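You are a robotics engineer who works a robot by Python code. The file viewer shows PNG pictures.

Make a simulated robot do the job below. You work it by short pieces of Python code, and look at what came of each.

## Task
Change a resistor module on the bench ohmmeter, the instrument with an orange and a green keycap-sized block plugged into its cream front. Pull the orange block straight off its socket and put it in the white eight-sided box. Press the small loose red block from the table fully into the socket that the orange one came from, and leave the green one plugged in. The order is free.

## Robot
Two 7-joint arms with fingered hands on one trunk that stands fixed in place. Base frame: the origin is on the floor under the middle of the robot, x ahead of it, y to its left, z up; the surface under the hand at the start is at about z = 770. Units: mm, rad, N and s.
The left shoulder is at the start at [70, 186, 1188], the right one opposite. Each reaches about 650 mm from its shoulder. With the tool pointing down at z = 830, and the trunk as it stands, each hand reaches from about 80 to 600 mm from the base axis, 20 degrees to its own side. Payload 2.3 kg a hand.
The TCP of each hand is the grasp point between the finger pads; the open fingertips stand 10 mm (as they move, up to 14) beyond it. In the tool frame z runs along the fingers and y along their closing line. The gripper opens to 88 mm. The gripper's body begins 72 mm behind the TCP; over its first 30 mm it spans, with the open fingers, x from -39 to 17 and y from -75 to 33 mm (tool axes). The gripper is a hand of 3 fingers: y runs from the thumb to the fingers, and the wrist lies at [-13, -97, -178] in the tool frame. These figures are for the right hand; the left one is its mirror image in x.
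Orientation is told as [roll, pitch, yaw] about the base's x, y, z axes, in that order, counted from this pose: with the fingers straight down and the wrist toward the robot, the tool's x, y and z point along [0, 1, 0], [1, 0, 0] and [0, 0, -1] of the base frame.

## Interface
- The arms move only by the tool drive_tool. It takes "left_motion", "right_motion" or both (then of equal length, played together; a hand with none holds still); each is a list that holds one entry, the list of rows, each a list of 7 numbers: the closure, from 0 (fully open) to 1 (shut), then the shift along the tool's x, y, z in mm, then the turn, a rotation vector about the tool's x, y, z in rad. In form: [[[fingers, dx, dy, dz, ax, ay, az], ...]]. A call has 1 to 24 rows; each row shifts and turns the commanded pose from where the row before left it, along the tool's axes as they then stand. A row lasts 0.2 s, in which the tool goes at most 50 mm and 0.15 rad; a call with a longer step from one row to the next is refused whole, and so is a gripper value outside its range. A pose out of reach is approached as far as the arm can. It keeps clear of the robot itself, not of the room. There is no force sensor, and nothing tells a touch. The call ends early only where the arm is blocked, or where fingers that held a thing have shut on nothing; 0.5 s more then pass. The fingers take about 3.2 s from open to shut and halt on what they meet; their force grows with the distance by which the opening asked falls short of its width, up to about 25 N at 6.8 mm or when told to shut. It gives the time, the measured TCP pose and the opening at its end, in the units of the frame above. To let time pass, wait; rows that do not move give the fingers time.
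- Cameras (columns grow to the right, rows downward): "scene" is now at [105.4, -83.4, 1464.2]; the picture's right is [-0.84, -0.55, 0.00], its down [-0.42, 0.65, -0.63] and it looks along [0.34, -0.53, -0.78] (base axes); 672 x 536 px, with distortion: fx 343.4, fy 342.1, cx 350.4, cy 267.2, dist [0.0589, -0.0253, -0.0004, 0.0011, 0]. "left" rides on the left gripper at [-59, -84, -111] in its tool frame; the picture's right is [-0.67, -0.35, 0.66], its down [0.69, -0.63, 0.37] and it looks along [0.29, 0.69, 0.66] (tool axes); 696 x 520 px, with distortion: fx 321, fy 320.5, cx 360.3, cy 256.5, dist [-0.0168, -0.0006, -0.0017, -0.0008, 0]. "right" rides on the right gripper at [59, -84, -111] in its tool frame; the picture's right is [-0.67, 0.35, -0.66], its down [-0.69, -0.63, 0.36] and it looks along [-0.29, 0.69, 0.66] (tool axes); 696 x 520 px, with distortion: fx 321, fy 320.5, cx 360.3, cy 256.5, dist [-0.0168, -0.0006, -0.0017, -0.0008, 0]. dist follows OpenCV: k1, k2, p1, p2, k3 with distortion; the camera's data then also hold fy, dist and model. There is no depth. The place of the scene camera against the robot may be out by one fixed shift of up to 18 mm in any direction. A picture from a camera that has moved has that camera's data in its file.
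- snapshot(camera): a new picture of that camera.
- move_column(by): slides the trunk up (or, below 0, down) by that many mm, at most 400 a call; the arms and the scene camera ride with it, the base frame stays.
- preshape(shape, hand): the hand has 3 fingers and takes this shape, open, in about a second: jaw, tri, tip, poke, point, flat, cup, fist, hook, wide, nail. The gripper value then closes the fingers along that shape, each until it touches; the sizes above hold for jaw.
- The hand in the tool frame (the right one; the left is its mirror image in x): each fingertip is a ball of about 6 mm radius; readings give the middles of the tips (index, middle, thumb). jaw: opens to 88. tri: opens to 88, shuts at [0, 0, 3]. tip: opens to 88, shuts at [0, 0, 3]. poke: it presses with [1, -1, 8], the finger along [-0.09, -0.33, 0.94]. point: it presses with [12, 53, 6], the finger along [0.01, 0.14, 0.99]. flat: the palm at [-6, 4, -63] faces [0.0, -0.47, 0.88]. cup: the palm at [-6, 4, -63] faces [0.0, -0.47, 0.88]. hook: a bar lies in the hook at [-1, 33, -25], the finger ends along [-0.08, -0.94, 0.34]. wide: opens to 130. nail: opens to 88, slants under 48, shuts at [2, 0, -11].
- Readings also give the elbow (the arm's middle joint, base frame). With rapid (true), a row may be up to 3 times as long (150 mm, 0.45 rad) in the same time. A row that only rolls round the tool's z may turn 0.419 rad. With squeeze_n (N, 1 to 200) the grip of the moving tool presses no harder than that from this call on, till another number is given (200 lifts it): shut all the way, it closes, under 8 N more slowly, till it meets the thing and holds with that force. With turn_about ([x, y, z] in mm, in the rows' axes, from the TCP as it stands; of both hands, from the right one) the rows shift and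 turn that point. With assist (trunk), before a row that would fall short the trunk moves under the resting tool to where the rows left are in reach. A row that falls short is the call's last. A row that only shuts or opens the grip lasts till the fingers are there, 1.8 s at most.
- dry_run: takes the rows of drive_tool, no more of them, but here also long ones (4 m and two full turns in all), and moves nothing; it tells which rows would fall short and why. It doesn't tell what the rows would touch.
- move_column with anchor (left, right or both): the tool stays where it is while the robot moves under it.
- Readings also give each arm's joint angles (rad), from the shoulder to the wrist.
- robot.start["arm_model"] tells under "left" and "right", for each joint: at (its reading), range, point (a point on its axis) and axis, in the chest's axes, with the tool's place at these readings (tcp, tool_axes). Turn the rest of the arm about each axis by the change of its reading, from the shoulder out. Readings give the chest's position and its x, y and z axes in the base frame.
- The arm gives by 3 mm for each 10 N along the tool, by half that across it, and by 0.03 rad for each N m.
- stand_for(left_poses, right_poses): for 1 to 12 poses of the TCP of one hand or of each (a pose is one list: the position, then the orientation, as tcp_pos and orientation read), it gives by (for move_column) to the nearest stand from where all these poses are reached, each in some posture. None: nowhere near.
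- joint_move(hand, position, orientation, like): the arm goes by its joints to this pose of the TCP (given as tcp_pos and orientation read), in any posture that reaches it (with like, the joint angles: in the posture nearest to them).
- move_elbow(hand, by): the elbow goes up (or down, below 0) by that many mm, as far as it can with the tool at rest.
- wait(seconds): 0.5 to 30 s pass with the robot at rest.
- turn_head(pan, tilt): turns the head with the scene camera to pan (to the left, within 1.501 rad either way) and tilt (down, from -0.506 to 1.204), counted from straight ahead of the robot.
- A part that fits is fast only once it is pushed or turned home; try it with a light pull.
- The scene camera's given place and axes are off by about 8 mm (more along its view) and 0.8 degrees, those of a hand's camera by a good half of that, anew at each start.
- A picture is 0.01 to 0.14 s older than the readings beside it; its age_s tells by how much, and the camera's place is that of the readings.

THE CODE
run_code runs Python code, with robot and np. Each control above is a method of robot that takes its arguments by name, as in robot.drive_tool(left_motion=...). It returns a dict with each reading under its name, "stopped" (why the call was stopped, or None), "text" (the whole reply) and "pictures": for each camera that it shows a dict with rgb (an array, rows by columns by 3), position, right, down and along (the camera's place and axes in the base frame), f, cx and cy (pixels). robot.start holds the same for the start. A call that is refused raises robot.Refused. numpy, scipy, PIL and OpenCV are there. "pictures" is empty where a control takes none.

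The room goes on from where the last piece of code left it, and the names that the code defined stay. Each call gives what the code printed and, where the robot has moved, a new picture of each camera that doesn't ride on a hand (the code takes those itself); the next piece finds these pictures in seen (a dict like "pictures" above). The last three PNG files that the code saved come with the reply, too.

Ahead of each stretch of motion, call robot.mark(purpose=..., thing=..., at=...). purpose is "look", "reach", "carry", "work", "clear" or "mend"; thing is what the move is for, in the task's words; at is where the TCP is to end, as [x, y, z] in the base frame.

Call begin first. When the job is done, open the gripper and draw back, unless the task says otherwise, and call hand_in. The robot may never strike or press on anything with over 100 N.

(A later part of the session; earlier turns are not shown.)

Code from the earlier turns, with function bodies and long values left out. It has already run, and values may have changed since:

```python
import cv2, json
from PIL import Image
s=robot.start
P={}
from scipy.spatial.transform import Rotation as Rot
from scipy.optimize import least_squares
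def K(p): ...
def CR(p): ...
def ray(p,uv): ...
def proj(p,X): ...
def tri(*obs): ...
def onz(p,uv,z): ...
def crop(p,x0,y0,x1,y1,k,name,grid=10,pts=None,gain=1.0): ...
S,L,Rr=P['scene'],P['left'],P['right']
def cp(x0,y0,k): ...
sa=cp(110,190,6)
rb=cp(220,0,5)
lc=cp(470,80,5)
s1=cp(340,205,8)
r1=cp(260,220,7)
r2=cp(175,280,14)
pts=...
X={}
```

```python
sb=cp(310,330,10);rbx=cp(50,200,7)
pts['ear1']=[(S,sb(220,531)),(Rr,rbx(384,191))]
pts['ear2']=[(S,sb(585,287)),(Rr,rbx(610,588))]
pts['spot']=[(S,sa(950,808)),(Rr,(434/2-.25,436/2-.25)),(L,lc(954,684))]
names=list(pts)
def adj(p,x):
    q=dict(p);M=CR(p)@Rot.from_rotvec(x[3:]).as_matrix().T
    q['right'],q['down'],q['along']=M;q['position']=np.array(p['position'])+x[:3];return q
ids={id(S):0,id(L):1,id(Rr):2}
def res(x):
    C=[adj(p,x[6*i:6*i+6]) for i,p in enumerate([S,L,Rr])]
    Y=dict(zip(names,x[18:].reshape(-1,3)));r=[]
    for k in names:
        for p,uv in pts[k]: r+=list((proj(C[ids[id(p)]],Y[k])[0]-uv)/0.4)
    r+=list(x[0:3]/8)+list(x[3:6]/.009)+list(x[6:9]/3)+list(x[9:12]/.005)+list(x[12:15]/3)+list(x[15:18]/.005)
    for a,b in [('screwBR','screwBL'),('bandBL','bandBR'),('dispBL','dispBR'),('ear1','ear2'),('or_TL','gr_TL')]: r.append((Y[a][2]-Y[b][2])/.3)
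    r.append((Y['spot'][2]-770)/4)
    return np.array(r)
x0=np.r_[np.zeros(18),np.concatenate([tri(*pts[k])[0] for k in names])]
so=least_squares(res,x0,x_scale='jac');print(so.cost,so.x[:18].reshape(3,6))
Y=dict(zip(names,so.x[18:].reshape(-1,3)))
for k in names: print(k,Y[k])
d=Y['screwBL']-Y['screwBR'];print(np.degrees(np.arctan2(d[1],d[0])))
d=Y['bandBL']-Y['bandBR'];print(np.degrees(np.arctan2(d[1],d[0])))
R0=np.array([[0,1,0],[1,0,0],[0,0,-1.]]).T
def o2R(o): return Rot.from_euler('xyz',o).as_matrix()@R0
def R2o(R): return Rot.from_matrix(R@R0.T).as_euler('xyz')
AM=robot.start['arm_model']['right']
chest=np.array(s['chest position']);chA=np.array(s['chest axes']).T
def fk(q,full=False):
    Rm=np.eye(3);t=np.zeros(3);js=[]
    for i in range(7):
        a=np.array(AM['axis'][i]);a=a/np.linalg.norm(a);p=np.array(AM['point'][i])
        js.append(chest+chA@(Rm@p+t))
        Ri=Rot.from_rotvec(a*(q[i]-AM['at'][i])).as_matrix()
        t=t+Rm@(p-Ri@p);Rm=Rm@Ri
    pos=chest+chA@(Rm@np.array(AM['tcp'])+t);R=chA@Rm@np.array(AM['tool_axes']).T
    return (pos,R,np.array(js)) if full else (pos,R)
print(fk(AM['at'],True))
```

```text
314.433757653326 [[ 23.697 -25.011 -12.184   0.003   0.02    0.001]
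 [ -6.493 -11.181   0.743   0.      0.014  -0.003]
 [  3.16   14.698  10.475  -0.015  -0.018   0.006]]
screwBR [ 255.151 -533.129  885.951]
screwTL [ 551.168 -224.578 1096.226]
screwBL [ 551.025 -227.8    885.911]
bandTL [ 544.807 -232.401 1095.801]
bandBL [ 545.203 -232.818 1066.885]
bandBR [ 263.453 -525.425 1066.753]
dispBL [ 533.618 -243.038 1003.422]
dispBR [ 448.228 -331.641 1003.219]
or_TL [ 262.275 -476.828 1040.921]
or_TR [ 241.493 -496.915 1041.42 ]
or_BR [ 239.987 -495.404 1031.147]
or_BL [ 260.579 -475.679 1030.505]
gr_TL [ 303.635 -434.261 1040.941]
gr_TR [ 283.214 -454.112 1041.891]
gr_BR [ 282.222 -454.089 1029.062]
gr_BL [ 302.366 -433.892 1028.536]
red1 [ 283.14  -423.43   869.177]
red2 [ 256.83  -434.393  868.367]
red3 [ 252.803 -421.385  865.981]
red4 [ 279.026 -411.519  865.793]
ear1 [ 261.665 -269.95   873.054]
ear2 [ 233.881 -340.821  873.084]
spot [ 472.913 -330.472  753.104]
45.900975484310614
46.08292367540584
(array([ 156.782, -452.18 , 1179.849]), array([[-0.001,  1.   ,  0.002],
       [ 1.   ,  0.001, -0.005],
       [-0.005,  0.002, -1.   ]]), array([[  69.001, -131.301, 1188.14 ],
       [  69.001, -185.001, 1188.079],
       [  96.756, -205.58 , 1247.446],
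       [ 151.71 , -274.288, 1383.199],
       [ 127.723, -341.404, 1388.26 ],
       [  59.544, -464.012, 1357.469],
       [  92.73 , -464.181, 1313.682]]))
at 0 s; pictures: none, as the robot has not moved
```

```python
for p,uv in pts['spot']: print(onz(p,uv,770))
print(tri(*pts['spot']))
print(tri(*pts['ear1']),tri(*pts['ear2']))
def res(x,con=True):
    C=[adj(p,x[6*i:6*i+6]) for i,p in enumerate([S,L,Rr])]
    Y=dict(zip(names,x[18:].reshape(-1,3)));r=[]
    for k in names:
        for p,uv in pts[k]: r+=list((proj(C[ids[id(p)]],Y[k])[0]-uv)/0.4)
    r+=list(x[0:3]/8)+list(x[3:6]/.009)+list(x[6:9]/3)+list(x[9:12]/.005)+list(x[12:15]/3)+list(x[15:18]/.005)
    if con:
      for a,b in [('screwBR','screwBL'),('bandBL','bandBR'),('dispBL','dispBR'),('ear1','ear2'),('or_TL','gr_TL')]: r.append((Y[a][2]-Y[b][2])/.3)
    return np.array(r)
for con in (False,True):
    so=least_squares(res,x0,x_scale='jac',args=(con,));print(so.cost,so.x[:18].reshape(3,6))
    Y=dict(zip(names,so.x[18:].reshape(-1,3)))
    C=[adj(p,so.x[6*i:6*i+6]) for i,p in enumerate([S,L,Rr])]
    for k in names: print(k,Y[k],np.round([proj(C[ids[id(p)]],Y[k])[0]-uv for p,uv in pts[k]],1).tolist())
```

```text
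[ 479.001 -311.55   770.   ]
[ 426.226 -341.079  770.   ]
[ 484.323 -315.359  770.   ]
(array([ 509.194, -337.708,  683.277]), [14.5, 21.6, 9.1])
(array([ 268.304, -267.195,  817.449]), [0.8, 0.8]) (array([ 235.382, -345.273,  821.911]), [1.5, 1.5])
242.3471841726206 [[ 23.614 -13.034  -0.794   0.018   0.024   0.004]
 [  3.402  -0.821  -0.55    0.017   0.003   0.008]
 [ -6.723   2.654   0.662  -0.023  -0.013  -0.003]]
screwBR [ 272.722 -577.414  802.593] [[-0.5, -1.1], [-0.7, 0.3]]
screwTL [ 607.853 -221.447 1054.469] [[-0.0, -0.2], [0.3, -0.0], [0.1, 0.4]]
screwBL [ 615.89  -223.522  804.768] [[-1.3, -0.7], [-1.0, 0.4], [0.7, -0.4]]
bandTL [ 600.369 -230.318 1054.114] [[0.1, -0.2], [0.0, -0.0], [-0.0, 0.1]]
bandBL [ 601.212 -230.52  1021.044] [[0.0, -0.3], [-0.2, 0.0], [-0.0, 0.1]]
bandBR [ 284.271 -568.418 1013.466] [[-0.0, -0.1], [-0.1, 0.0]]
dispBL [ 589.172 -241.603  947.766] [[-0.3, -0.6], [-0.8, 0.2], [0.1, -0.2]]
dispBR [ 492.698 -342.969  945.276] [[-0.2, 0.0], [-1.3, 0.3], [-0.1, -1.0]]
or_TL [ 280.237 -509.042  987.831] [[0.2, 0.9], [0.5, -0.2]]
or_TR [ 256.66  -532.834  987.391] [[0.2, 0.7], [0.4, -0.1]]
or_BR [ 254.859 -531.124  975.394] [[0.1, 0.2], [0.1, -0.0]]
or_BL [ 278.035 -507.59   976.077] [[0.1, 0.2], [0.2, -0.0]]
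gr_TL [ 326.16  -458.97   990.658] [[0.1, 0.6], [0.4, -0.1]]
gr_TR [ 303.407 -482.1    990.665] [[0.1, 0.4], [0.3, -0.1]]
gr_BR [ 302.326 -482.209  975.632] [[-0.1, -0.3], [-0.2, 0.1]]
gr_BL [ 325.005 -458.775  975.825] [[-0.0, -0.1], [-0.0, 0.0]]
red1 [ 304.255 -448.325  787.023] [[-0.5, -1.1], [-0.7, 0.3]]
red2 [ 273.807 -460.98   785.694] [[-0.4, -0.8], [-0.5, 0.2]]
red3 [ 268.927 -445.684  783.683] [[-0.4, -0.7], [-0.5, 0.2]]
red4 [ 299.334 -434.39   783.595] [[-0.4, -0.7], [-0.5, 0.2]]
ear1 [ 278.219 -270.784  796.838] [[0.2, 0.3], [0.2, -0.1]]
ear2 [ 245.752 -351.856  797.589] [[-0.0, -0.0], [-0.0, 0.0]]
spot [ 531.228 -343.255  639.263] [[3.4, 3.5], [4.3, -1.8], [-0.7, 1.2]]
246.61273397496723 [[ 21.581 -12.964  -0.649   0.016   0.025   0.005]
 [  2.629  -0.232  -0.526   0.014   0.004   0.009]
 [ -5.663   2.055   0.617  -0.026  -0.008  -0.005]]
screwBR [ 272.326 -581.75   798.162] [[-0.7, -0.9], [-0.6, 0.4]]
screwTL [ 611.555 -223.07  1049.69 ] [[-0.0, -0.1], [0.4, -0.1], [0.1, 0.4]]
screwBL [ 618.634 -225.569  798.14 ] [[-1.2, -0.6], [-1.1, 0.3], [0.7, -0.5]]
bandTL [ 603.865 -232.025 1049.465] [[0.1, -0.1], [0.1, -0.0], [-0.0, 0.2]]
bandBL [ 605.001 -232.31  1015.67 ] [[-0.0, -0.3], [-0.1, 0.2], [-0.1, 0.2]]
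bandBR [ 281.685 -568.525 1015.597] [[0.4, -0.1], [-0.0, -0.3]]
dispBL [ 592.406 -243.608  941.939] [[-0.3, -0.5], [-0.8, 0.4], [-0.0, -0.2]]
dispBR [ 493.54  -345.34   941.893] [[-0.3, 0.0], [-1.3, 0.1], [-0.0, -1.0]]
or_TL [ 278.275 -510.197  988.921] [[0.5, 0.7], [0.5, -0.3]]
or_TR [ 255.231 -534.353  987.693] [[0.2, 0.7], [0.4, -0.1]]
or_BR [ 253.454 -532.743  975.597] [[0.1, 0.2], [0.1, -0.0]]
or_BL [ 276.73  -509.379  975.935] [[0.1, 0.2], [0.1, -0.0]]
gr_TL [ 325.724 -461.299  988.966] [[-0.1, 0.7], [0.4, 0.0]]
gr_TR [ 302.227 -483.976  990.231] [[0.1, 0.4], [0.3, -0.1]]
gr_BR [ 301.173 -484.173  975.087] [[-0.1, -0.3], [-0.2, 0.1]]
gr_BL [ 324.008 -460.861  974.925] [[-0.0, -0.1], [-0.1, 0.0]]
red1 [ 303.22  -451.178  784.512] [[-0.5, -1.0], [-0.7, 0.3]]
red2 [ 272.57  -463.765  783.564] [[-0.4, -0.7], [-0.5, 0.2]]
red3 [ 267.675 -448.414  781.562] [[-0.4, -0.7], [-0.5, 0.2]]
red4 [ 298.266 -437.187  781.105] [[-0.4, -0.7], [-0.5, 0.2]]
ear1 [ 277.146 -273.073  794.657] [[0.2, 0.0], [0.0, -0.1]]
ear2 [ 244.802 -354.295  794.677] [[-0.2, -0.1], [-0.1, 0.1]]
spot [ 532.483 -346.587  632.149] [[3.5, 3.6], [4.4, -1.9], [-0.7, 1.2]]
at 0 s; pictures: none, as the robot has not moved
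```

```python
pts['spot']=[(S,sa(950,808)),(L,lc(954,684))]
pts['spot2']=[(S,(590/2-.25,650/2-.25)),(Rr,(434/2-.25,436/2-.25))]
names=list(pts)
x0=np.r_[np.zeros(18),np.concatenate([tri(*pts[k])[0] for k in names])]
so=least_squares(res,x0,x_scale='jac',args=(True,));print(so.cost,so.x[:18].reshape(3,6))
Y=dict(zip(names,so.x[18:].reshape(-1,3)))
C=[adj(p,so.x[6*i:6*i+6]) for i,p in enumerate([S,L,Rr])]
for k in names: print(k,Y[k],np.round([proj(C[ids[id(p)]],Y[k])[0]-uv for p,uv in pts[k]],1).tolist())
d=Y['screwBL']-Y['screwBR'];print(np.degrees(np.arctan2(d[1],d[0])))
d=Y['bandBL']-Y['bandBR'];print(np.degrees(np.arctan2(d[1],d[0])))
Rt=o2R(s['right_orientation']);tp=np.array(s['right_tcp_pos'])
print('mount',Rt.T@(Rr['position']-tp),CR(Rr)@Rt)
tips=tp+(Rt@np.array(s['right_fingertips']).T).T
print(proj(Rr,tips),proj(C[2],tips))
crop(Rr,250,180,480,480,4,'a.png',gain=2,pts=proj(Rr,tips))
```

```text
13.763157066971898 [[  9.552 -13.147  -8.766   0.011   0.001   0.002]
 [ -0.938   2.659   0.732   0.      0.003   0.004]
 [ -0.405  -0.81    0.501  -0.001  -0.006  -0.006]]
screwBR [ 264.836 -561.847  825.058] [[-0.1, 0.2], [0.1, 0.1]]
screwTL [ 602.034 -224.662 1058.816] [[-0.0, 0.0], [0.1, -0.0], [0.1, 0.1]]
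screwBL [ 600.401 -225.693  825.042] [[0.0, 0.1], [0.4, -0.2], [0.1, 0.2]]
bandTL [ 594.486 -233.463 1058.494] [[-0.0, 0.0], [-0.1, 0.0], [-0.0, -0.1]]
bandBL [ 593.889 -233.473 1027.111] [[0.1, -0.1], [-0.1, -0.1], [-0.1, -0.0]]
bandBR [ 273.934 -555.126 1027.138] [[-0.1, 0.2], [0.1, 0.1]]
dispBL [ 579.696 -244.045  957.241] [[0.2, -0.2], [-0.2, 0.2], [-0.2, 0.1]]
dispBR [ 482.675 -342.909  957.179] [[0.0, -0.1], [-0.0, -0.2], [0.1, -0.0]]
or_TL [ 271.415 -499.626 1002.075] [[0.2, 0.4], [0.2, -0.1]]
or_TR [ 248.425 -521.413 1002.516] [[0.1, 0.2], [0.1, -0.1]]
or_BR [ 247.054 -519.897  990.67 ] [[-0.1, -0.2], [-0.1, 0.1]]
or_BL [ 269.818 -498.415  990.176] [[-0.1, -0.1], [-0.1, 0.0]]
gr_TL [ 317.42  -453.525 1002.09 ] [[0.0, 0.3], [0.2, -0.0]]
gr_TR [ 294.702 -475.033 1003.159] [[0.0, 0.0], [0.0, -0.0]]
gr_BR [ 293.952 -475.028  988.494] [[-0.2, -0.6], [-0.4, 0.2]]
gr_BL [ 316.369 -453.086  987.945] [[-0.1, -0.3], [-0.2, 0.1]]
red1 [ 296.633 -439.749  808.509] [[-0.1, -0.2], [-0.1, 0.1]]
red2 [ 267.201 -451.534  807.794] [[-0.0, -0.0], [-0.0, 0.0]]
red3 [ 262.724 -436.937  805.674] [[-0.0, -0.0], [-0.0, 0.0]]
red4 [ 291.986 -426.334  805.369] [[0.1, 0.1], [0.1, -0.0]]
ear1 [ 273.245 -269.379  817.489] [[0.2, 0.2], [0.2, -0.2]]
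ear2 [ 241.668 -347.333  817.497] [[0.0, 0.1], [0.1, 0.0]]
spot [ 483.225 -312.794  767.211] [[-0.1, 0.2], [0.0, -0.1]]
spot2 [ 430.685 -344.216  770.048] [[-0.1, -0.2], [-0.1, 0.1]]
45.0502871737193
45.151685265279006
mount [  60.368  -82.79  -110.664] [[-0.67   0.35  -0.654]
 [-0.685 -0.63   0.365]
 [-0.285  0.693  0.662]]
[[377.489 250.101]
 [391.658 266.541]
 [299.399 427.578]] [[373.897 248.885]
 [388.142 265.25 ]
 [296.057 425.723]]
at 0 s; pictures: a.png
```

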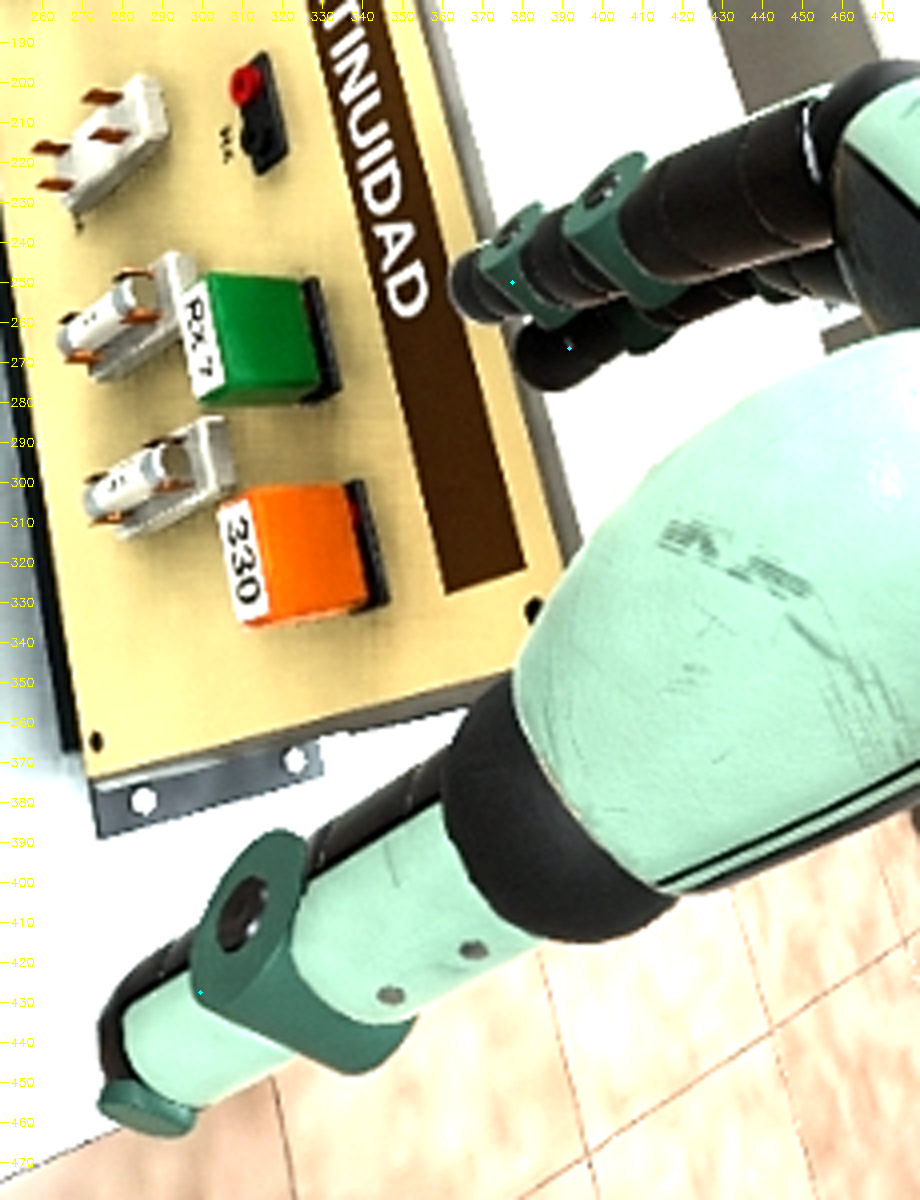

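```python
lo,hi=np.array(AM['range']).T
def ik(pos,R,q0,w=0.01,extra=None):
    def f(q):
        p,Rq,js=fk(q,True)
        r=np.r_[(p-pos)/100,Rot.from_matrix(Rq@R.T).as_rotvec(),w*(q-q0)]
        return r
    so=least_squares(f,np.clip(q0,lo+.021,hi-.021),bounds=(lo+.02,hi-.02))
    return so.x,np.linalg.norm(so.fun[:6])
def Rzy(z,y):
    z=np.array(z,float);z/=np.linalg.norm(z);y=np.array(y,float);y-=z*(y@z);y/=np.linalg.norm(y);return np.array([np.cross(y,z),y,z]).T
def hd(a): a=np.radians(a);return np.array([np.cos(a),np.sin(a),0])
UP=np.array([0,0,1.])
nin=hd(-44.9);OL=np.array([259.2,-509.8,996.4]);RL=np.array([279.6,-438.6,807]);BX=np.array([257.5,-308.4,817.5])
cands={'or_yup':(OL+12*nin,Rzy(nin,UP)),'or_yup_pre':(OL-50*nin,Rzy(nin,UP)),'or_ydown':(OL+12*nin,Rzy(nin,-UP)),'or_ydown_pre':(OL-50*nin,Rzy(nin,-UP)),
'red':(RL-12*UP,Rzy(-UP,hd(-69))),'box':(BX-15*UP,Rzy(-UP,hd(-45)))}
rng=np.random.default_rng(0)
SOL={}
for k,(p,R) in cands.items():
    out=[]
    for i in range(25):
        q,e=ik(p,R,rng.uniform(lo,hi),w=0.003)
        if e<0.005: out.append(q)
    out.sort(key=lambda q:fk(q,True)[2][3][2]);SOL[k]=out
    print(k,len(out))
    for q in out[::max(1,len(out)//8)]: print('  ',np.round(q,2),np.round(fk(q,True)[2][3]),round(min(np.min(q-lo),np.min(hi-q)),2))
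# red block height
top=onz(C[2],r2(352,537),807);print(top)
for h in (28,30,32,34,36,38): print(h,(proj(C[2],top-UP*h)[0]-[175,280]+.5)*14)
```

```text
or_yup 17
   [ 0.06 -0.02 -1.78  1.4  -0.61 -0.98 -2.45] [  87. -203.  960.] 0.38
   [ 0.52  0.02 -1.18  1.4  -1.3  -1.39 -2.14] [ 174. -212.  985.] 0.42
   [ 2.53  2.55  0.3   1.4  -2.03  1.24 -0.34] [ -19. -319. 1023.] 0.02
   [ 2.53  2.55  0.3   1.4   1.11 -1.24  2.8 ] [ -19. -319. 1023.] 0.02
   [ 2.53  2.55  0.3   1.4   1.11 -1.24  2.8 ] [ -19. -319. 1023.] 0.02
   [ 0.94  0.4  -0.53  1.4   1.13  1.99  0.95] [ 225. -284. 1051.] 0.02
   [-0.47  1.18  2.55  1.4   1.86 -1.88  2.75] [  41. -391. 1091.] 0.02
   [-0.25  1.26  2.19  1.4  -1.13  1.99 -0.35] [  60. -397. 1099.] 0.02
   [-0.25  1.26  2.2   1.4   2.01 -1.99  2.79] [  60. -397. 1099.] 0.02
or_yup_pre 16
   [-0.2  -0.19 -1.9   1.62  2.8   0.95  0.59] [  31. -164.  962.] 0.06
   [-0.51  0.   -2.32  1.62 -2.84  0.94  0.11] [ -30. -202.  981.] 0.02
   [ 0.67  0.02 -0.8   1.62  1.69  1.73  1.2 ] [ 198. -206.  999.] 0.28
   [ 0.7   0.05 -0.75  1.62  1.65  1.78  1.2 ] [ 203. -212. 1004.] 0.23
   [ 2.29  2.55  0.19  1.62  1.2  -1.46  2.68] [ -57. -317. 1048.] 0.02
   [ 2.29  2.55  0.19  1.62  1.2  -1.46  2.68] [ -57. -317. 1048.] 0.02
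   [ 2.27  2.27 -0.08  1.62 -1.68  1.74 -0.53] [ -31. -359. 1075.] 0.27
   [ 2.28  2.21 -0.16  1.62 -1.62  1.81 -0.53] [ -22. -367. 1081.] 0.19
or_ydown 23
   [ 0.09  0.08 -1.94  2.23 -2.84 -1.48  2.8 ] [  97. -224.  963.] 0.02
   [ 0.93 -0.03 -1.44  2.23 -0.06  1.59 -1.23] [ 250. -202. 1048.] 0.28
   [2.34 2.55 0.91 2.23 0.44 1.06 0.69] [ -51. -329. 1054.] 0.02
   [-1.13  0.79 -2.2   2.23  0.37  0.93  1.06] [ -60. -360. 1113.] 0.02
   [ 1.48  0.14 -1.13  2.23  2.84 -1.48  1.3 ] [ 291. -237. 1158.] 0.02
   [1.18 2.09 1.29 2.23 0.1  0.78 1.83] [ -21. -395. 1218.] 0.28
   [ 2.2   0.58 -0.91  2.23 -0.45  1.14 -2.66] [ 224. -325. 1284.] 0.28
   [-0.12  2.17  2.04  2.23  2.84 -0.86 -0.34] [  93. -386. 1298.] 0.02
   [-0.12  2.17  2.04  2.23  2.84 -0.86 -0.34] [  93. -386. 1298.] 0.02
   [-0.13  2.17  2.04  2.23  2.84 -0.86 -0.34] [  93. -386. 1298.] 0.02
   [-0.14  2.17  2.05  2.23  2.84 -0.86 -0.32] [  95. -385. 1298.] 0.02
   [ 2.95  0.95 -1.07  2.23 -0.32  0.87  2.86] [ 102. -383. 1300.] 0.02
or_ydown_pre 20
   [ 0.35 -0.17 -1.59  2.49  0.32  1.67 -0.74] [ 147. -170.  972.] 0.02
   [-1.11  0.45 -2.21  2.49  0.32  0.97  0.88] [-102. -302. 1089.] 0.02
   [-1.13  0.47 -2.22  2.49  0.32  0.97  0.91] [-103. -304. 1092.] 0.02
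   [ 1.38  0.13 -1.04  2.49 -0.18  1.76 -1.9 ] [ 287. -235. 1134.] 0.03
   [ 1.71  0.34 -0.95  2.49 -0.34  1.66 -2.3 ] [ 278. -280. 1204.] 0.03
   [ 0.47  2.14  1.52  2.49  2.79 -0.99 -0.67] [  21. -390. 1281.] 0.03
   [ 2.28  0.7  -0.97  2.49 -0.47  1.39 -2.89] [ 200. -348. 1284.] 0.02
   [-0.76  2.38  2.15  2.49 -0.48  1.35 -2.98] [ 183. -356. 1291.] 0.02
   [-0.7   2.36  2.13  2.49  2.66 -1.32  0.11] [ 174. -360. 1294.] 0.02
   [ 2.85  0.92 -1.19  2.49 -0.46  1.18  2.95] [ 112. -380. 1302.] 0.02
red 18
   [-0.1   0.11 -2.48  1.75 -0.21  1.19 -2.53] [  64. -225.  962.] 0.09
   [ 0.37 -0.23 -1.9   1.75  2.75 -1.   -0.06] [ 158. -154.  978.] 0.11
   [ 0.89 -0.24 -1.29  1.75 -0.4   0.78  2.43] [ 242. -152. 1041.] 0.16
   [ 0.49  1.38  1.76  1.75 -2.77 -1.04  2.23] [ 103. -406. 1133.] 0.09
   [ 0.84  1.38  1.35  1.75  0.38  1.01 -0.83] [ 114. -405. 1141.] 0.77
   [ 1.09  1.36  1.06  1.75  0.39  0.99 -0.77] [ 123. -405. 1147.] 0.77
   [ 1.59  1.19  0.38  1.75  0.42  0.9  -0.5 ] [ 162. -395. 1168.] 0.77
   [ 1.67  1.09  0.21  1.75 -2.73 -0.85  2.77] [ 181. -386. 1176.] 0.14
   [ 1.66  0.62 -0.23  1.74 -2.84 -0.66 -2.81] [ 254. -322. 1182.] 0.02
box 12
   [ 2.54  2.55 -0.04  2.18 -0.16  1.25 -1.87] [ -19. -313. 1018.] 0.02
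   [ 2.56  2.39 -0.15  2.18 -0.14  1.28 -1.7 ] [  -5. -338. 1034.] 0.17
   [-0.23  1.18  2.41  2.18 -0.05  1.32 -1.18] [  63. -391. 1086.] 0.16
   [ 0.4   1.29  1.67  2.18 -0.    1.33 -0.92] [ 104. -399. 1111.] 0.33
   [ 1.31 -0.38 -0.61  2.18  0.16  1.05  1.26] [ 274. -112. 1113.] 0.02
   [ 0.57  1.29  1.48  2.18  0.01  1.33 -0.87] [ 113. -399. 1116.] 0.33
   [ 0.63  1.29  1.42  2.18  0.01  1.33 -0.86] [ 116. -398. 1117.] 0.33
   [ 0.84  1.27  1.17  2.18  0.02  1.33 -0.79] [ 128. -397. 1123.] 0.33
   [ 1.13  1.21  0.83  2.18  0.04  1.33 -0.66] [ 150. -393. 1133.] 0.33
   [ 1.28  1.15  0.64  2.18  0.06  1.32 -0.57] [ 166. -388. 1140.] 0.33
   [ 1.47 -0.08 -0.37  2.18  0.19  1.12  0.86] [ 294. -174. 1143.] 0.32
   [ 1.54  0.85  0.22  2.18  0.12  1.29 -0.2 ] [ 224. -353. 1160.] 0.33
[ 260.11  -435.873  807.   ]
28 [265.849 599.685]
30 [259.955 603.973]
32 [254.094 608.238]
34 [248.265 612.479]
36 [242.469 616.696]
38 [236.706 620.89 ]
at 0 s; pictures: none, as the robot has not moved
```

```python
from scipy.spatial.transform import Slerp
def mkrows(p0,R0_,poses):
    rows=[];p,R=np.array(p0,float),R0_
    for g,pn,Rn in poses:
        rows.append([float(g)]+list(map(float,R.T@(pn-p)))+list(map(float,Rot.from_matrix(R.T@Rn).as_rotvec())));p,R=pn,Rn
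    return rows
def seg(p0,Ra,p1,Rb,g0,g1,n=None,ds=35,da=0.13):
    rv=Rot.from_matrix(Ra.T@Rb).as_rotvec()
    if n is None: n=int(max(1,np.ceil(np.linalg.norm(p1-p0)/ds),np.ceil(np.linalg.norm(rv)/da)))
    return [(g0+(g1-g0)*i/n,p0+(p1-p0)*i/n,Ra@Rot.from_rotvec(rv*i/n).as_matrix()) for i in range(1,n+1)]
Rup=Rzy(nin,UP);Rdn=Rzy(nin,-UP)
for nm,R in (('up',Rup),('down',Rdn)):
    rows=mkrows(tp,Rt,seg(tp,Rt,OL-50*nin,R,0,0.4))
    r=robot.dry_run(right_motion=[rows]);print(nm,len(rows),r)
```

```text
up 14 {'stopped': None, 'text': 'right hand would fall short: row 10, 11, 12, 13, 14 (row 10: joint 1, 6 at its end (1 is at the shoulder); short by 14.0 mm and 0.122 rad; another posture of the arm reaches the last pose; with assist the robot looks for a place from which the rows are in reach)\nright fingertips at the last pose, as now bent (base frame): [[228.0, -471.0, 1046.0], [219.0, -482.0, 1047.0], [224.0, -474.0, 947.0]]', 'right hand would fall short': 'row 10, 11, 12, 13, 14 (row 10: joint 1, 6 at its end (1 is at the shoulder); short by 14.0 mm and 0.122 rad; another posture of the arm reaches the last pose; with assist the robot looks for a place from which the rows are in reach)', 'right fingertips at the last pose, as now bent (base frame)': [[228.0, -471.0, 1046.0], [219.0, -482.0, 1047.0], [224.0, -474.0, 947.0]], 'pictures': {}}
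down 20 {'stopped': None, 'text': 'right hand would fall short: row 14, 15, 16, 17, 18, 19, 20 (row 14: joint 4 at its end (1 is at the shoulder); short by 8.0 mm and 0.122 rad; another posture of the arm reaches the last pose; with assist the robot looks for a place from which the rows are in reach)\nright fingertips at the last pose, as now bent (base frame): [[221.0, -479.0, 948.0], [232.0, -469.0, 947.0], [224.0, -474.0, 1047.0]]', 'right hand would fall short': 'row 14, 15, 16, 17, 18, 19, 20 (row 14: joint 4 at its end (1 is at the shoulder); short by 8.0 mm and 0.122 rad; another posture of the arm reaches the last pose; with assist the robot looks for a place from which the rows are in reach)', 'right fingertips at the last pose, as now bent (base frame)': [[221.0, -479.0, 948.0], [232.0, -469.0, 947.0], [224.0, -474.0, 1047.0]], 'pictures': {}}
at 0 s; pictures: scene
```

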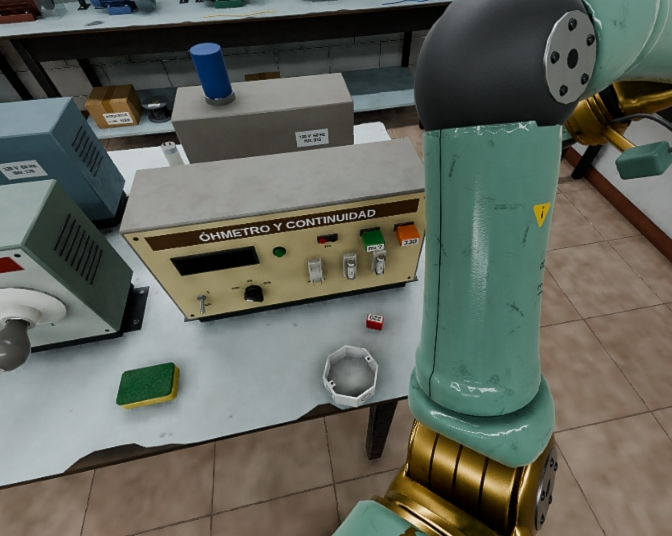

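```python
ul=hd(45.1)  # along the panel, to its left
PO=OL+42.4*nin
def topanel(X): X=np.atleast_2d(X)-PO;return np.c_[X@ul,-(X@nin),X[:,2]+PO[2]]
BOXES={'meter':([-45,-200,770],[480,0,1078]),'green':([47,0,986],[83,43,1006]),'orange':([-18,0,986],[18,43,1006]),'fuses':([35,0,880],[175,32,960]),'table':([-300,-600,0],[900,290,770])}
print(topanel([Y['screwBR'],Y['screwTL'],RL,BX,Y['gr_TL'],Y['gr_TR']]))
print('fuse3 top',topanel(tri((C[0],s1(325,415)),(C[2],r1(240,528)))[0]),'holder',topanel(tri((C[0],s1(365,378)),(C[2],r1(300,572)))[0]),'low',topanel(tri((C[0],s1(345,545)),(C[2],r1(105,628)))[0]))
def spheres(w=88):
    h=w/2+6
    return [((5,h,2),8),((-9,h,3),8),((0,-h,2),9),((-2,h*.6+22,-28),16),((0,-h*.7-18,-25),13),((-2,35,-65),22),((0,-35,-55),20),((-8,-10,-95),35),((-13,-50,-118),40),((-13,-97,-178),50),((59,-84,-111),30)]
def clear(p,R,w=88,skip=()):
    out={}
    for nm,(a,b) in BOXES.items():
        if nm in skip: continue
        best=1e9
        for c,r in spheres(w):
            x=topanel(p+R@np.array(c))[0];best=min(best,np.linalg.norm(x-np.clip(x,a,b))-r)
        out[nm]=round(best)
    return out
chest0=chest.copy()
chest=chest0+[0,0,80]
q=np.array(AM['at'])
q,e=ik(tp,Rt,q,w=0.01);print(np.round(q,2),e)
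for g,p,R in seg(tp,Rt,OL-50*nin,Rdn,0,0.4):
    q,e=ik(p,R,q,w=0.01);print(np.round(q,2),round(e,3),np.round(fk(q,True)[2][3]),clear(p,R))
print(robot.stand_for(right_poses=[list(map(float,np.r_[p,R2o(R)])) for p,R in [cands['or_ydown'],(OL-70*nin,Rdn),cands['red'],cands['box']]]))
```

```text
[[ -32.889    1.669  825.058]
 [ 443.972    0.828 1058.816]
 [  64.834   78.208  807.   ]
 [ 141.46   185.767  817.5  ]
 [  80.957   40.883 1002.09 ]
 [  49.687   41.794 1003.159]]
fuse3 top [[ 45.076  17.351 936.127]] holder [[ 34.027  11.328 942.119]] low [[ 38.26   22.236 888.808]]
[ 2.64  0.43 -1.78  1.88 -1.94  1.47  0.8 ] 6.097606088094879e-05
[ 2.62  0.4  -1.74  1.93 -1.93  1.41  0.68] 0.0 [ 167. -295. 1445.] {'meter': 131, 'green': 170, 'orange': 164, 'fuses': 213, 'table': 387}
[ 2.59  0.37 -1.69  1.98 -1.9   1.34  0.55] 0.0 [ 173. -289. 1445.] {'meter': 124, 'green': 159, 'orange': 154, 'fuses': 203, 'table': 375}
[ 2.57  0.34 -1.65  2.03 -1.87  1.27  0.41] 0.0 [ 179. -283. 1444.] {'meter': 118, 'green': 148, 'orange': 144, 'fuses': 192, 'table': 363}
[ 2.55  0.31 -1.61  2.09 -1.83  1.19  0.26] 0.0 [ 185. -278. 1444.] {'meter': 113, 'green': 138, 'orange': 134, 'fuses': 181, 'table': 350}
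[ 2.54  0.29 -1.56  2.15 -1.77  1.12  0.11] 0.0 [ 190. -273. 1443.] {'meter': 109, 'green': 127, 'orange': 124, 'fuses': 171, 'table': 338}
[ 2.52  0.28 -1.51  2.2  -1.69  1.05 -0.06] 0.0 [ 195. -269. 1441.] {'meter': 105, 'green': 117, 'orange': 114, 'fuses': 160, 'table': 325}
[ 2.49  0.26 -1.46  2.26 -1.59  1.   -0.25] 0.0 [ 201. -267. 1438.] {'meter': 103, 'green': 107, 'orange': 104, 'fuses': 149, 'table': 313}
[ 2.46  0.26 -1.41  2.31 -1.47  0.96 -0.46] 0.0 [ 208. -266. 1432.] {'meter': 101, 'green': 97, 'orange': 95, 'fuses': 139, 'table': 300}
[ 2.4   0.26 -1.36  2.36 -1.32  0.96 -0.67] 0.0 [ 218. -266. 1423.] {'meter': 101, 'green': 88, 'orange': 86, 'fuses': 129, 'table': 288}
[ 2.32  0.26 -1.3   2.4  -1.17  1.   -0.88] 0.0 [ 230. -266. 1411.] {'meter': 101, 'green': 80, 'orange': 78, 'fuses': 119, 'table': 275}
[ 2.23  0.27 -1.25  2.43 -1.02  1.05 -1.07] 0.0 [ 243. -266. 1394.] {'meter': 101, 'green': 73, 'orange': 70, 'fuses': 109, 'table': 263}
[ 2.13  0.27 -1.18  2.46 -0.87  1.13 -1.25] 0.0 [ 255. -267. 1375.] {'meter': 100, 'green': 67, 'orange': 64, 'fuses': 100, 'table': 251}
[ 2.03  0.28 -1.11  2.47 -0.74  1.2  -1.4 ] 0.0 [ 266. -268. 1354.] {'meter': 99, 'green': 62, 'orange': 59, 'fuses': 91, 'table': 239}
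[ 1.92  0.28 -1.03  2.47 -0.61  1.29 -1.54] 0.0 [ 274. -268. 1331.] {'meter': 97, 'green': 60, 'orange': 55, 'fuses': 83, 'table': 228}
[ 1.82  0.29 -0.96  2.46 -0.48  1.36 -1.67] 0.0 [ 280. -268. 1307.] {'meter': 93, 'green': 58, 'orange': 53, 'fuses': 76, 'table': 217}
[ 1.71  0.29 -0.88  2.43 -0.37  1.43 -1.78] 0.0 [ 283. -267. 1283.] {'meter': 89, 'green': 57, 'orange': 51, 'fuses': 69, 'table': 205}
[ 1.61  0.29 -0.82  2.4  -0.26  1.5  -1.88] 0.0 [ 284. -266. 1260.] {'meter': 87, 'green': 57, 'orange': 49, 'fuses': 64, 'table': 192}
[ 1.5   0.28 -0.76  2.35 -0.16  1.55 -1.98] 0.0 [ 283. -264. 1237.] {'meter': 84, 'green': 58, 'orange': 49, 'fuses': 60, 'table': 180}
[ 1.41  0.27 -0.72  2.29 -0.07  1.59 -2.07] 0.0 [ 279. -261. 1215.] {'meter': 83, 'green': 60, 'orange': 50, 'fuses': 57, 'table': 169}
[ 1.31  0.26 -0.68  2.22  0.01  1.62 -2.16] 0.0 [ 274. -258. 1195.] {'meter': 81, 'green': 64, 'orange': 53, 'fuses': 55, 'table': 158}
solution.py:74: UserWarning: Gimbal lock detected. Setting third angle to zero since it is not possible to uniquely determine all angles.
{'stopped': None, 'text': 'by: -400.0', 'by': -400.0, 'pictures': {}}
at 0 s; pictures: scene
```

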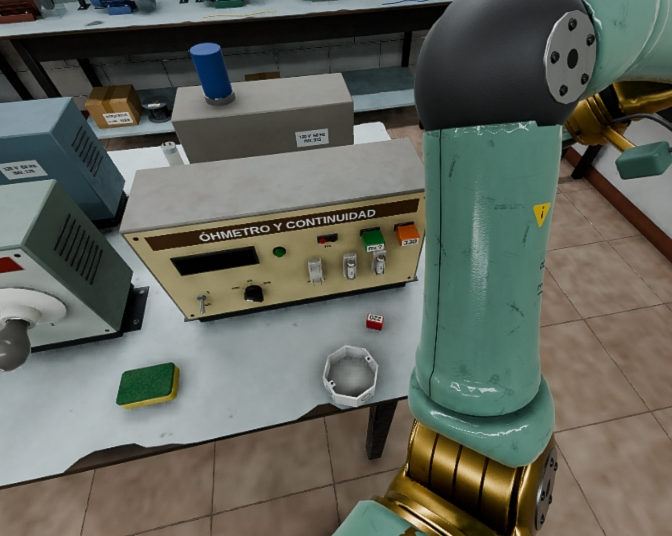

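```python
import warnings;warnings.filterwarnings('ignore')
def PL(p,R): return list(map(float,np.r_[p,R2o(R)]))
for nm,(p,R) in dict(g=cands['or_ydown'],m20=(OL-20*nin,Rdn),m35=(OL-35*nin,Rdn),m50=(OL-50*nin,Rdn),m70=(OL-70*nin,Rdn),red=cands['red'],box=cands['box'],box2=(BX-15*UP,Rzy(-UP,hd(-69))),box3=(BX+40*UP,Rzy(-UP,hd(-69)))).items():
    print(nm,robot.stand_for(right_poses=[PL(p,R)])['text'])
print(robot.stand_for(right_poses=[PL(*cands['or_ydown']),PL(OL-35*nin,Rdn),PL(*cands['red']),PL(BX-15*UP,Rzy(-UP,hd(-69)))])['text'])
```

```text
g by: 0.0
m20 by: 0.0
m35 by: 0.0
m50 by: 0.0
m70 by: -300.0
red by: 0.0
box by: 0.0
box2 by: 0.0
box3 by: 0.0
by: 0.0
at 0 s; pictures: scene
```

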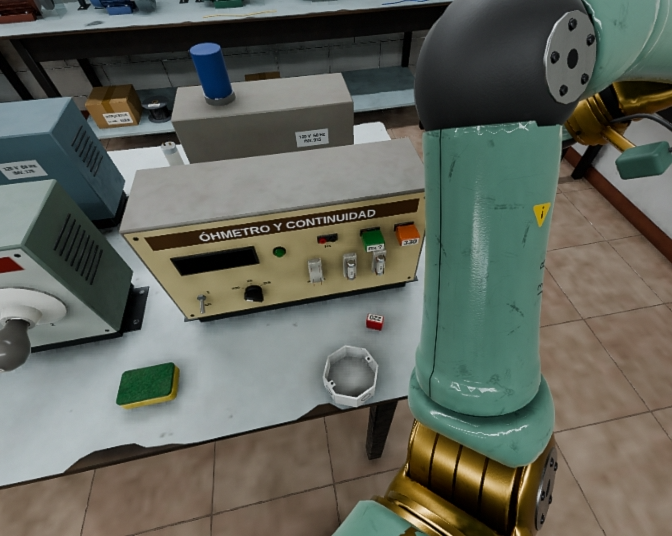

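```python
W=np.array([-13,-97,-178.])
def segw(p0,Ra,p1,Rb,g0,g1,n=None,k=1.0,long=False,ds=35,da=0.135):
    rv=Rot.from_matrix(Ra.T@Rb).as_rotvec()
    if long: a=np.linalg.norm(rv);rv=rv/a*(a-2*np.pi)
    if n is None: n=int(max(1,np.ceil(np.linalg.norm(p1-p0)/ds),np.ceil(np.linalg.norm(rv)/da)))
    w0=p0+Ra@W*k;w1=p1+Rb@W*k;out=[]
    for i in range(1,n+1):
        R=Ra@Rot.from_rotvec(rv*i/n).as_matrix();out.append((g0+(g1-g0)*i/n,w0+(w1-w0)*i/n-R@W*k,R))
    return out
chest=chest0
def sim(poses,q):
    for g,p,R in poses:
        q,e=ik(p,R,q,w=0.01);print(np.round(p),np.round(q,2),round(e,3),np.round(fk(q,True)[2][3]),clear(p,R,88*(1-g)))
    return q
for k in (0.7,1.0):
    A=segw(tp,Rt,OL-35*nin,Rdn,0,0.5,k=k)
    qA=sim(A,np.array(AM['at']))
    print(robot.dry_run(right_motion=[mkrows(tp,Rt,A)])['text'])
```

```text
[ 158. -458. 1163.] [ 2.68  0.3  -1.88  1.74 -2.05  1.61  0.89] 0.0 [ 158. -273. 1381.] {'meter': 131, 'green': 168, 'orange': 160, 'fuses': 210, 'table': 381}
[ 156. -460. 1149.] [ 2.66  0.28 -1.85  1.81 -2.05  1.53  0.74] 0.0 [ 163. -269. 1380.] {'meter': 125, 'green': 156, 'orange': 147, 'fuses': 197, 'table': 364}
[ 155. -463. 1136.] [ 2.64  0.26 -1.82  1.88 -2.04  1.45  0.58] 0.0 [ 167. -265. 1380.] {'meter': 120, 'green': 145, 'orange': 135, 'fuses': 185, 'table': 348}
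[ 154. -466. 1123.] [ 2.63  0.24 -1.79  1.95 -2.02  1.37  0.43] 0.0 [ 171. -262. 1379.] {'meter': 116, 'green': 135, 'orange': 124, 'fuses': 174, 'table': 333}
[ 154. -470. 1111.] [ 2.62  0.23 -1.75  2.01 -1.98  1.28  0.27] 0.0 [ 174. -259. 1379.] {'meter': 114, 'green': 126, 'orange': 113, 'fuses': 163, 'table': 318}
[ 155. -474. 1100.] [ 2.61  0.22 -1.71  2.07 -1.94  1.19  0.1 ] 0.0 [ 176. -257. 1378.] {'meter': 112, 'green': 118, 'orange': 103, 'fuses': 153, 'table': 304}
[ 156. -478. 1089.] [ 2.61  0.21 -1.67  2.13 -1.88  1.11 -0.07] 0.0 [ 178. -256. 1378.] {'meter': 111, 'green': 111, 'orange': 94, 'fuses': 144, 'table': 291}
[ 158. -482. 1080.] [ 2.61  0.21 -1.63  2.19 -1.81  1.03 -0.26] 0.0 [ 178. -256. 1377.] {'meter': 109, 'green': 105, 'orange': 85, 'fuses': 135, 'table': 278}
[ 161. -485. 1071.] [ 2.61  0.22 -1.59  2.24 -1.71  0.95 -0.46] 0.0 [ 179. -258. 1376.] {'meter': 107, 'green': 99, 'orange': 77, 'fuses': 127, 'table': 267}
[ 165. -489. 1062.] [ 2.6   0.24 -1.54  2.29 -1.59  0.9  -0.68] 0.0 [ 182. -261. 1374.] {'meter': 105, 'green': 95, 'orange': 70, 'fuses': 119, 'table': 257}
[ 169. -492. 1054.] [ 2.57  0.25 -1.5   2.33 -1.45  0.89 -0.92] 0.0 [ 187. -265. 1368.] {'meter': 101, 'green': 90, 'orange': 63, 'fuses': 111, 'table': 247}
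[ 174. -494. 1047.] [ 2.52  0.28 -1.46  2.37 -1.29  0.91 -1.15] 0.0 [ 196. -270. 1360.] {'meter': 98, 'green': 86, 'orange': 57, 'fuses': 104, 'table': 239}
[ 180. -496. 1040.] [ 2.45  0.3  -1.42  2.4  -1.14  0.97 -1.37] 0.0 [ 208. -274. 1348.] {'meter': 94, 'green': 82, 'orange': 52, 'fuses': 97, 'table': 231}
[ 186. -497. 1034.] [ 2.37  0.32 -1.36  2.43 -1.01  1.04 -1.57] 0.0 [ 219. -279. 1335.] {'meter': 90, 'green': 78, 'orange': 47, 'fuses': 89, 'table': 222}
[ 193. -498. 1027.] [ 2.29  0.35 -1.3   2.45 -0.88  1.12 -1.74] 0.0 [ 230. -284. 1319.] {'meter': 85, 'green': 73, 'orange': 43, 'fuses': 82, 'table': 212}
[ 201. -497. 1021.] [ 2.2   0.37 -1.24  2.46 -0.77  1.2  -1.9 ] 0.0 [ 239. -288. 1303.] {'meter': 79, 'green': 68, 'orange': 38, 'fuses': 74, 'table': 203}
[ 209. -495. 1015.] [ 2.12  0.39 -1.17  2.47 -0.66  1.29 -2.05] 0.0 [ 248. -291. 1287.] {'meter': 75, 'green': 62, 'orange': 34, 'fuses': 66, 'table': 194}
[ 217. -493. 1009.] [ 2.04  0.4  -1.09  2.46 -0.57  1.37 -2.18] 0.0 [ 255. -293. 1269.] {'meter': 71, 'green': 56, 'orange': 31, 'fuses': 58, 'table': 186}
[ 226. -490. 1003.] [ 1.95  0.41 -1.02  2.45 -0.48  1.45 -2.31] 0.0 [ 261. -294. 1252.] {'meter': 69, 'green': 50, 'orange': 28, 'fuses': 50, 'table': 179}
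[ 234. -485.  996.] [ 1.87  0.41 -0.94  2.43 -0.39  1.52 -2.42] 0.0 [ 266. -294. 1234.] {'meter': 66, 'green': 44, 'orange': 28, 'fuses': 42, 'table': 169}
every row is in reach
right fingertips at the last pose, as now bent (base frame): [[232.0, -489.0, 948.0], [242.0, -480.0, 947.0], [235.0, -485.0, 1047.0]]
[ 155. -458. 1161.] [ 2.68  0.3  -1.88  1.75 -2.05  1.6   0.88] 0.0 [ 157. -274. 1381.] {'meter': 131, 'green': 167, 'orange': 159, 'fuses': 209, 'table': 379}
[ 151. -461. 1145.] [ 2.67  0.29 -1.85  1.82 -2.05  1.52  0.71] 0.0 [ 161. -272. 1380.] {'meter': 125, 'green': 154, 'orange': 145, 'fuses': 195, 'table': 360}
[ 148. -464. 1129.] [ 2.66  0.28 -1.83  1.89 -2.04  1.43  0.55] 0.0 [ 164. -270. 1380.] {'meter': 121, 'green': 144, 'orange': 132, 'fuses': 183, 'table': 342}
[ 146. -468. 1115.] [ 2.65  0.28 -1.79  1.96 -2.02  1.35  0.38] 0.0 [ 166. -269. 1379.] {'meter': 119, 'green': 135, 'orange': 120, 'fuses': 171, 'table': 324}
[ 144. -473. 1102.] [ 2.64  0.27 -1.76  2.02 -1.99  1.26  0.22] 0.0 [ 167. -268. 1378.] {'meter': 118, 'green': 127, 'orange': 110, 'fuses': 161, 'table': 308}
[ 143. -478. 1090.] [ 2.64  0.27 -1.72  2.08 -1.94  1.17  0.05] 0.0 [ 168. -269. 1378.] {'meter': 117, 'green': 121, 'orange': 100, 'fuses': 152, 'table': 294}
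[ 143. -483. 1079.] [ 2.65  0.28 -1.69  2.13 -1.88  1.08 -0.13] 0.0 [ 168. -270. 1378.] {'meter': 116, 'green': 116, 'orange': 92, 'fuses': 144, 'table': 280}
[ 145. -488. 1069.] [ 2.65  0.29 -1.65  2.18 -1.8   0.99 -0.33] 0.0 [ 167. -272. 1377.] {'meter': 115, 'green': 112, 'orange': 85, 'fuses': 136, 'table': 267}
[ 147. -492. 1060.] [ 2.66  0.3  -1.6   2.23 -1.71  0.92 -0.54] 0.0 [ 167. -275. 1376.] {'meter': 112, 'green': 108, 'orange': 78, 'fuses': 129, 'table': 256}
[ 151. -497. 1052.] [ 2.65  0.32 -1.56  2.27 -1.58  0.87 -0.77] 0.0 [ 168. -279. 1373.] {'meter': 109, 'green': 105, 'orange': 72, 'fuses': 123, 'table': 246}
[ 155. -500. 1044.] [ 2.63  0.35 -1.52  2.31 -1.44  0.86 -1.01] 0.0 [ 172. -284. 1368.] {'meter': 105, 'green': 102, 'orange': 66, 'fuses': 116, 'table': 237}
[ 161. -503. 1038.] [ 2.58  0.37 -1.48  2.34 -1.29  0.88 -1.24] 0.0 [ 180. -289. 1360.] {'meter': 101, 'green': 98, 'orange': 61, 'fuses': 110, 'table': 229}
[ 168. -505. 1032.] [ 2.51  0.4  -1.44  2.37 -1.14  0.94 -1.46] 0.0 [ 191. -294. 1349.] {'meter': 96, 'green': 95, 'orange': 56, 'fuses': 103, 'table': 222}
[ 175. -506. 1026.] [ 2.44  0.42 -1.38  2.39 -1.01  1.01 -1.65] 0.0 [ 202. -299. 1337.] {'meter': 91, 'green': 90, 'orange': 50, 'fuses': 96, 'table': 214}
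[ 184. -506. 1021.] [ 2.36  0.44 -1.32  2.41 -0.89  1.08 -1.83] 0.0 [ 212. -303. 1324.] {'meter': 87, 'green': 84, 'orange': 45, 'fuses': 88, 'table': 206}
[ 193. -505. 1016.] [ 2.28  0.46 -1.25  2.43 -0.78  1.16 -1.99] 0.0 [ 222. -306. 1310.] {'meter': 80, 'green': 77, 'orange': 39, 'fuses': 80, 'table': 198}
[ 202. -502. 1012.] [ 2.2   0.47 -1.17  2.44 -0.68  1.24 -2.14] 0.0 [ 231. -308. 1296.] {'meter': 75, 'green': 70, 'orange': 34, 'fuses': 71, 'table': 191}
[ 213. -498. 1007.] [ 2.13  0.48 -1.1   2.44 -0.59  1.32 -2.28] 0.0 [ 239. -309. 1281.] {'meter': 71, 'green': 61, 'orange': 31, 'fuses': 61, 'table': 184}
[ 223. -492. 1002.] [ 2.05  0.48 -1.02  2.44 -0.5   1.4  -2.41] 0.0 [ 247. -309. 1266.] {'meter': 68, 'green': 53, 'orange': 29, 'fuses': 52, 'table': 178}
[ 234. -485.  996.] [ 1.96  0.48 -0.93  2.43 -0.42  1.47 -2.53] 0.0 [ 254. -307. 1250.] {'meter': 66, 'green': 44, 'orange': 28, 'fuses': 42, 'table': 169}
every row is in reach
right fingertips at the last pose, as now bent (base frame): [[232.0, -489.0, 948.0], [242.0, -480.0, 947.0], [235.0, -485.0, 1047.0]]
at 0 s; pictures: scene
```

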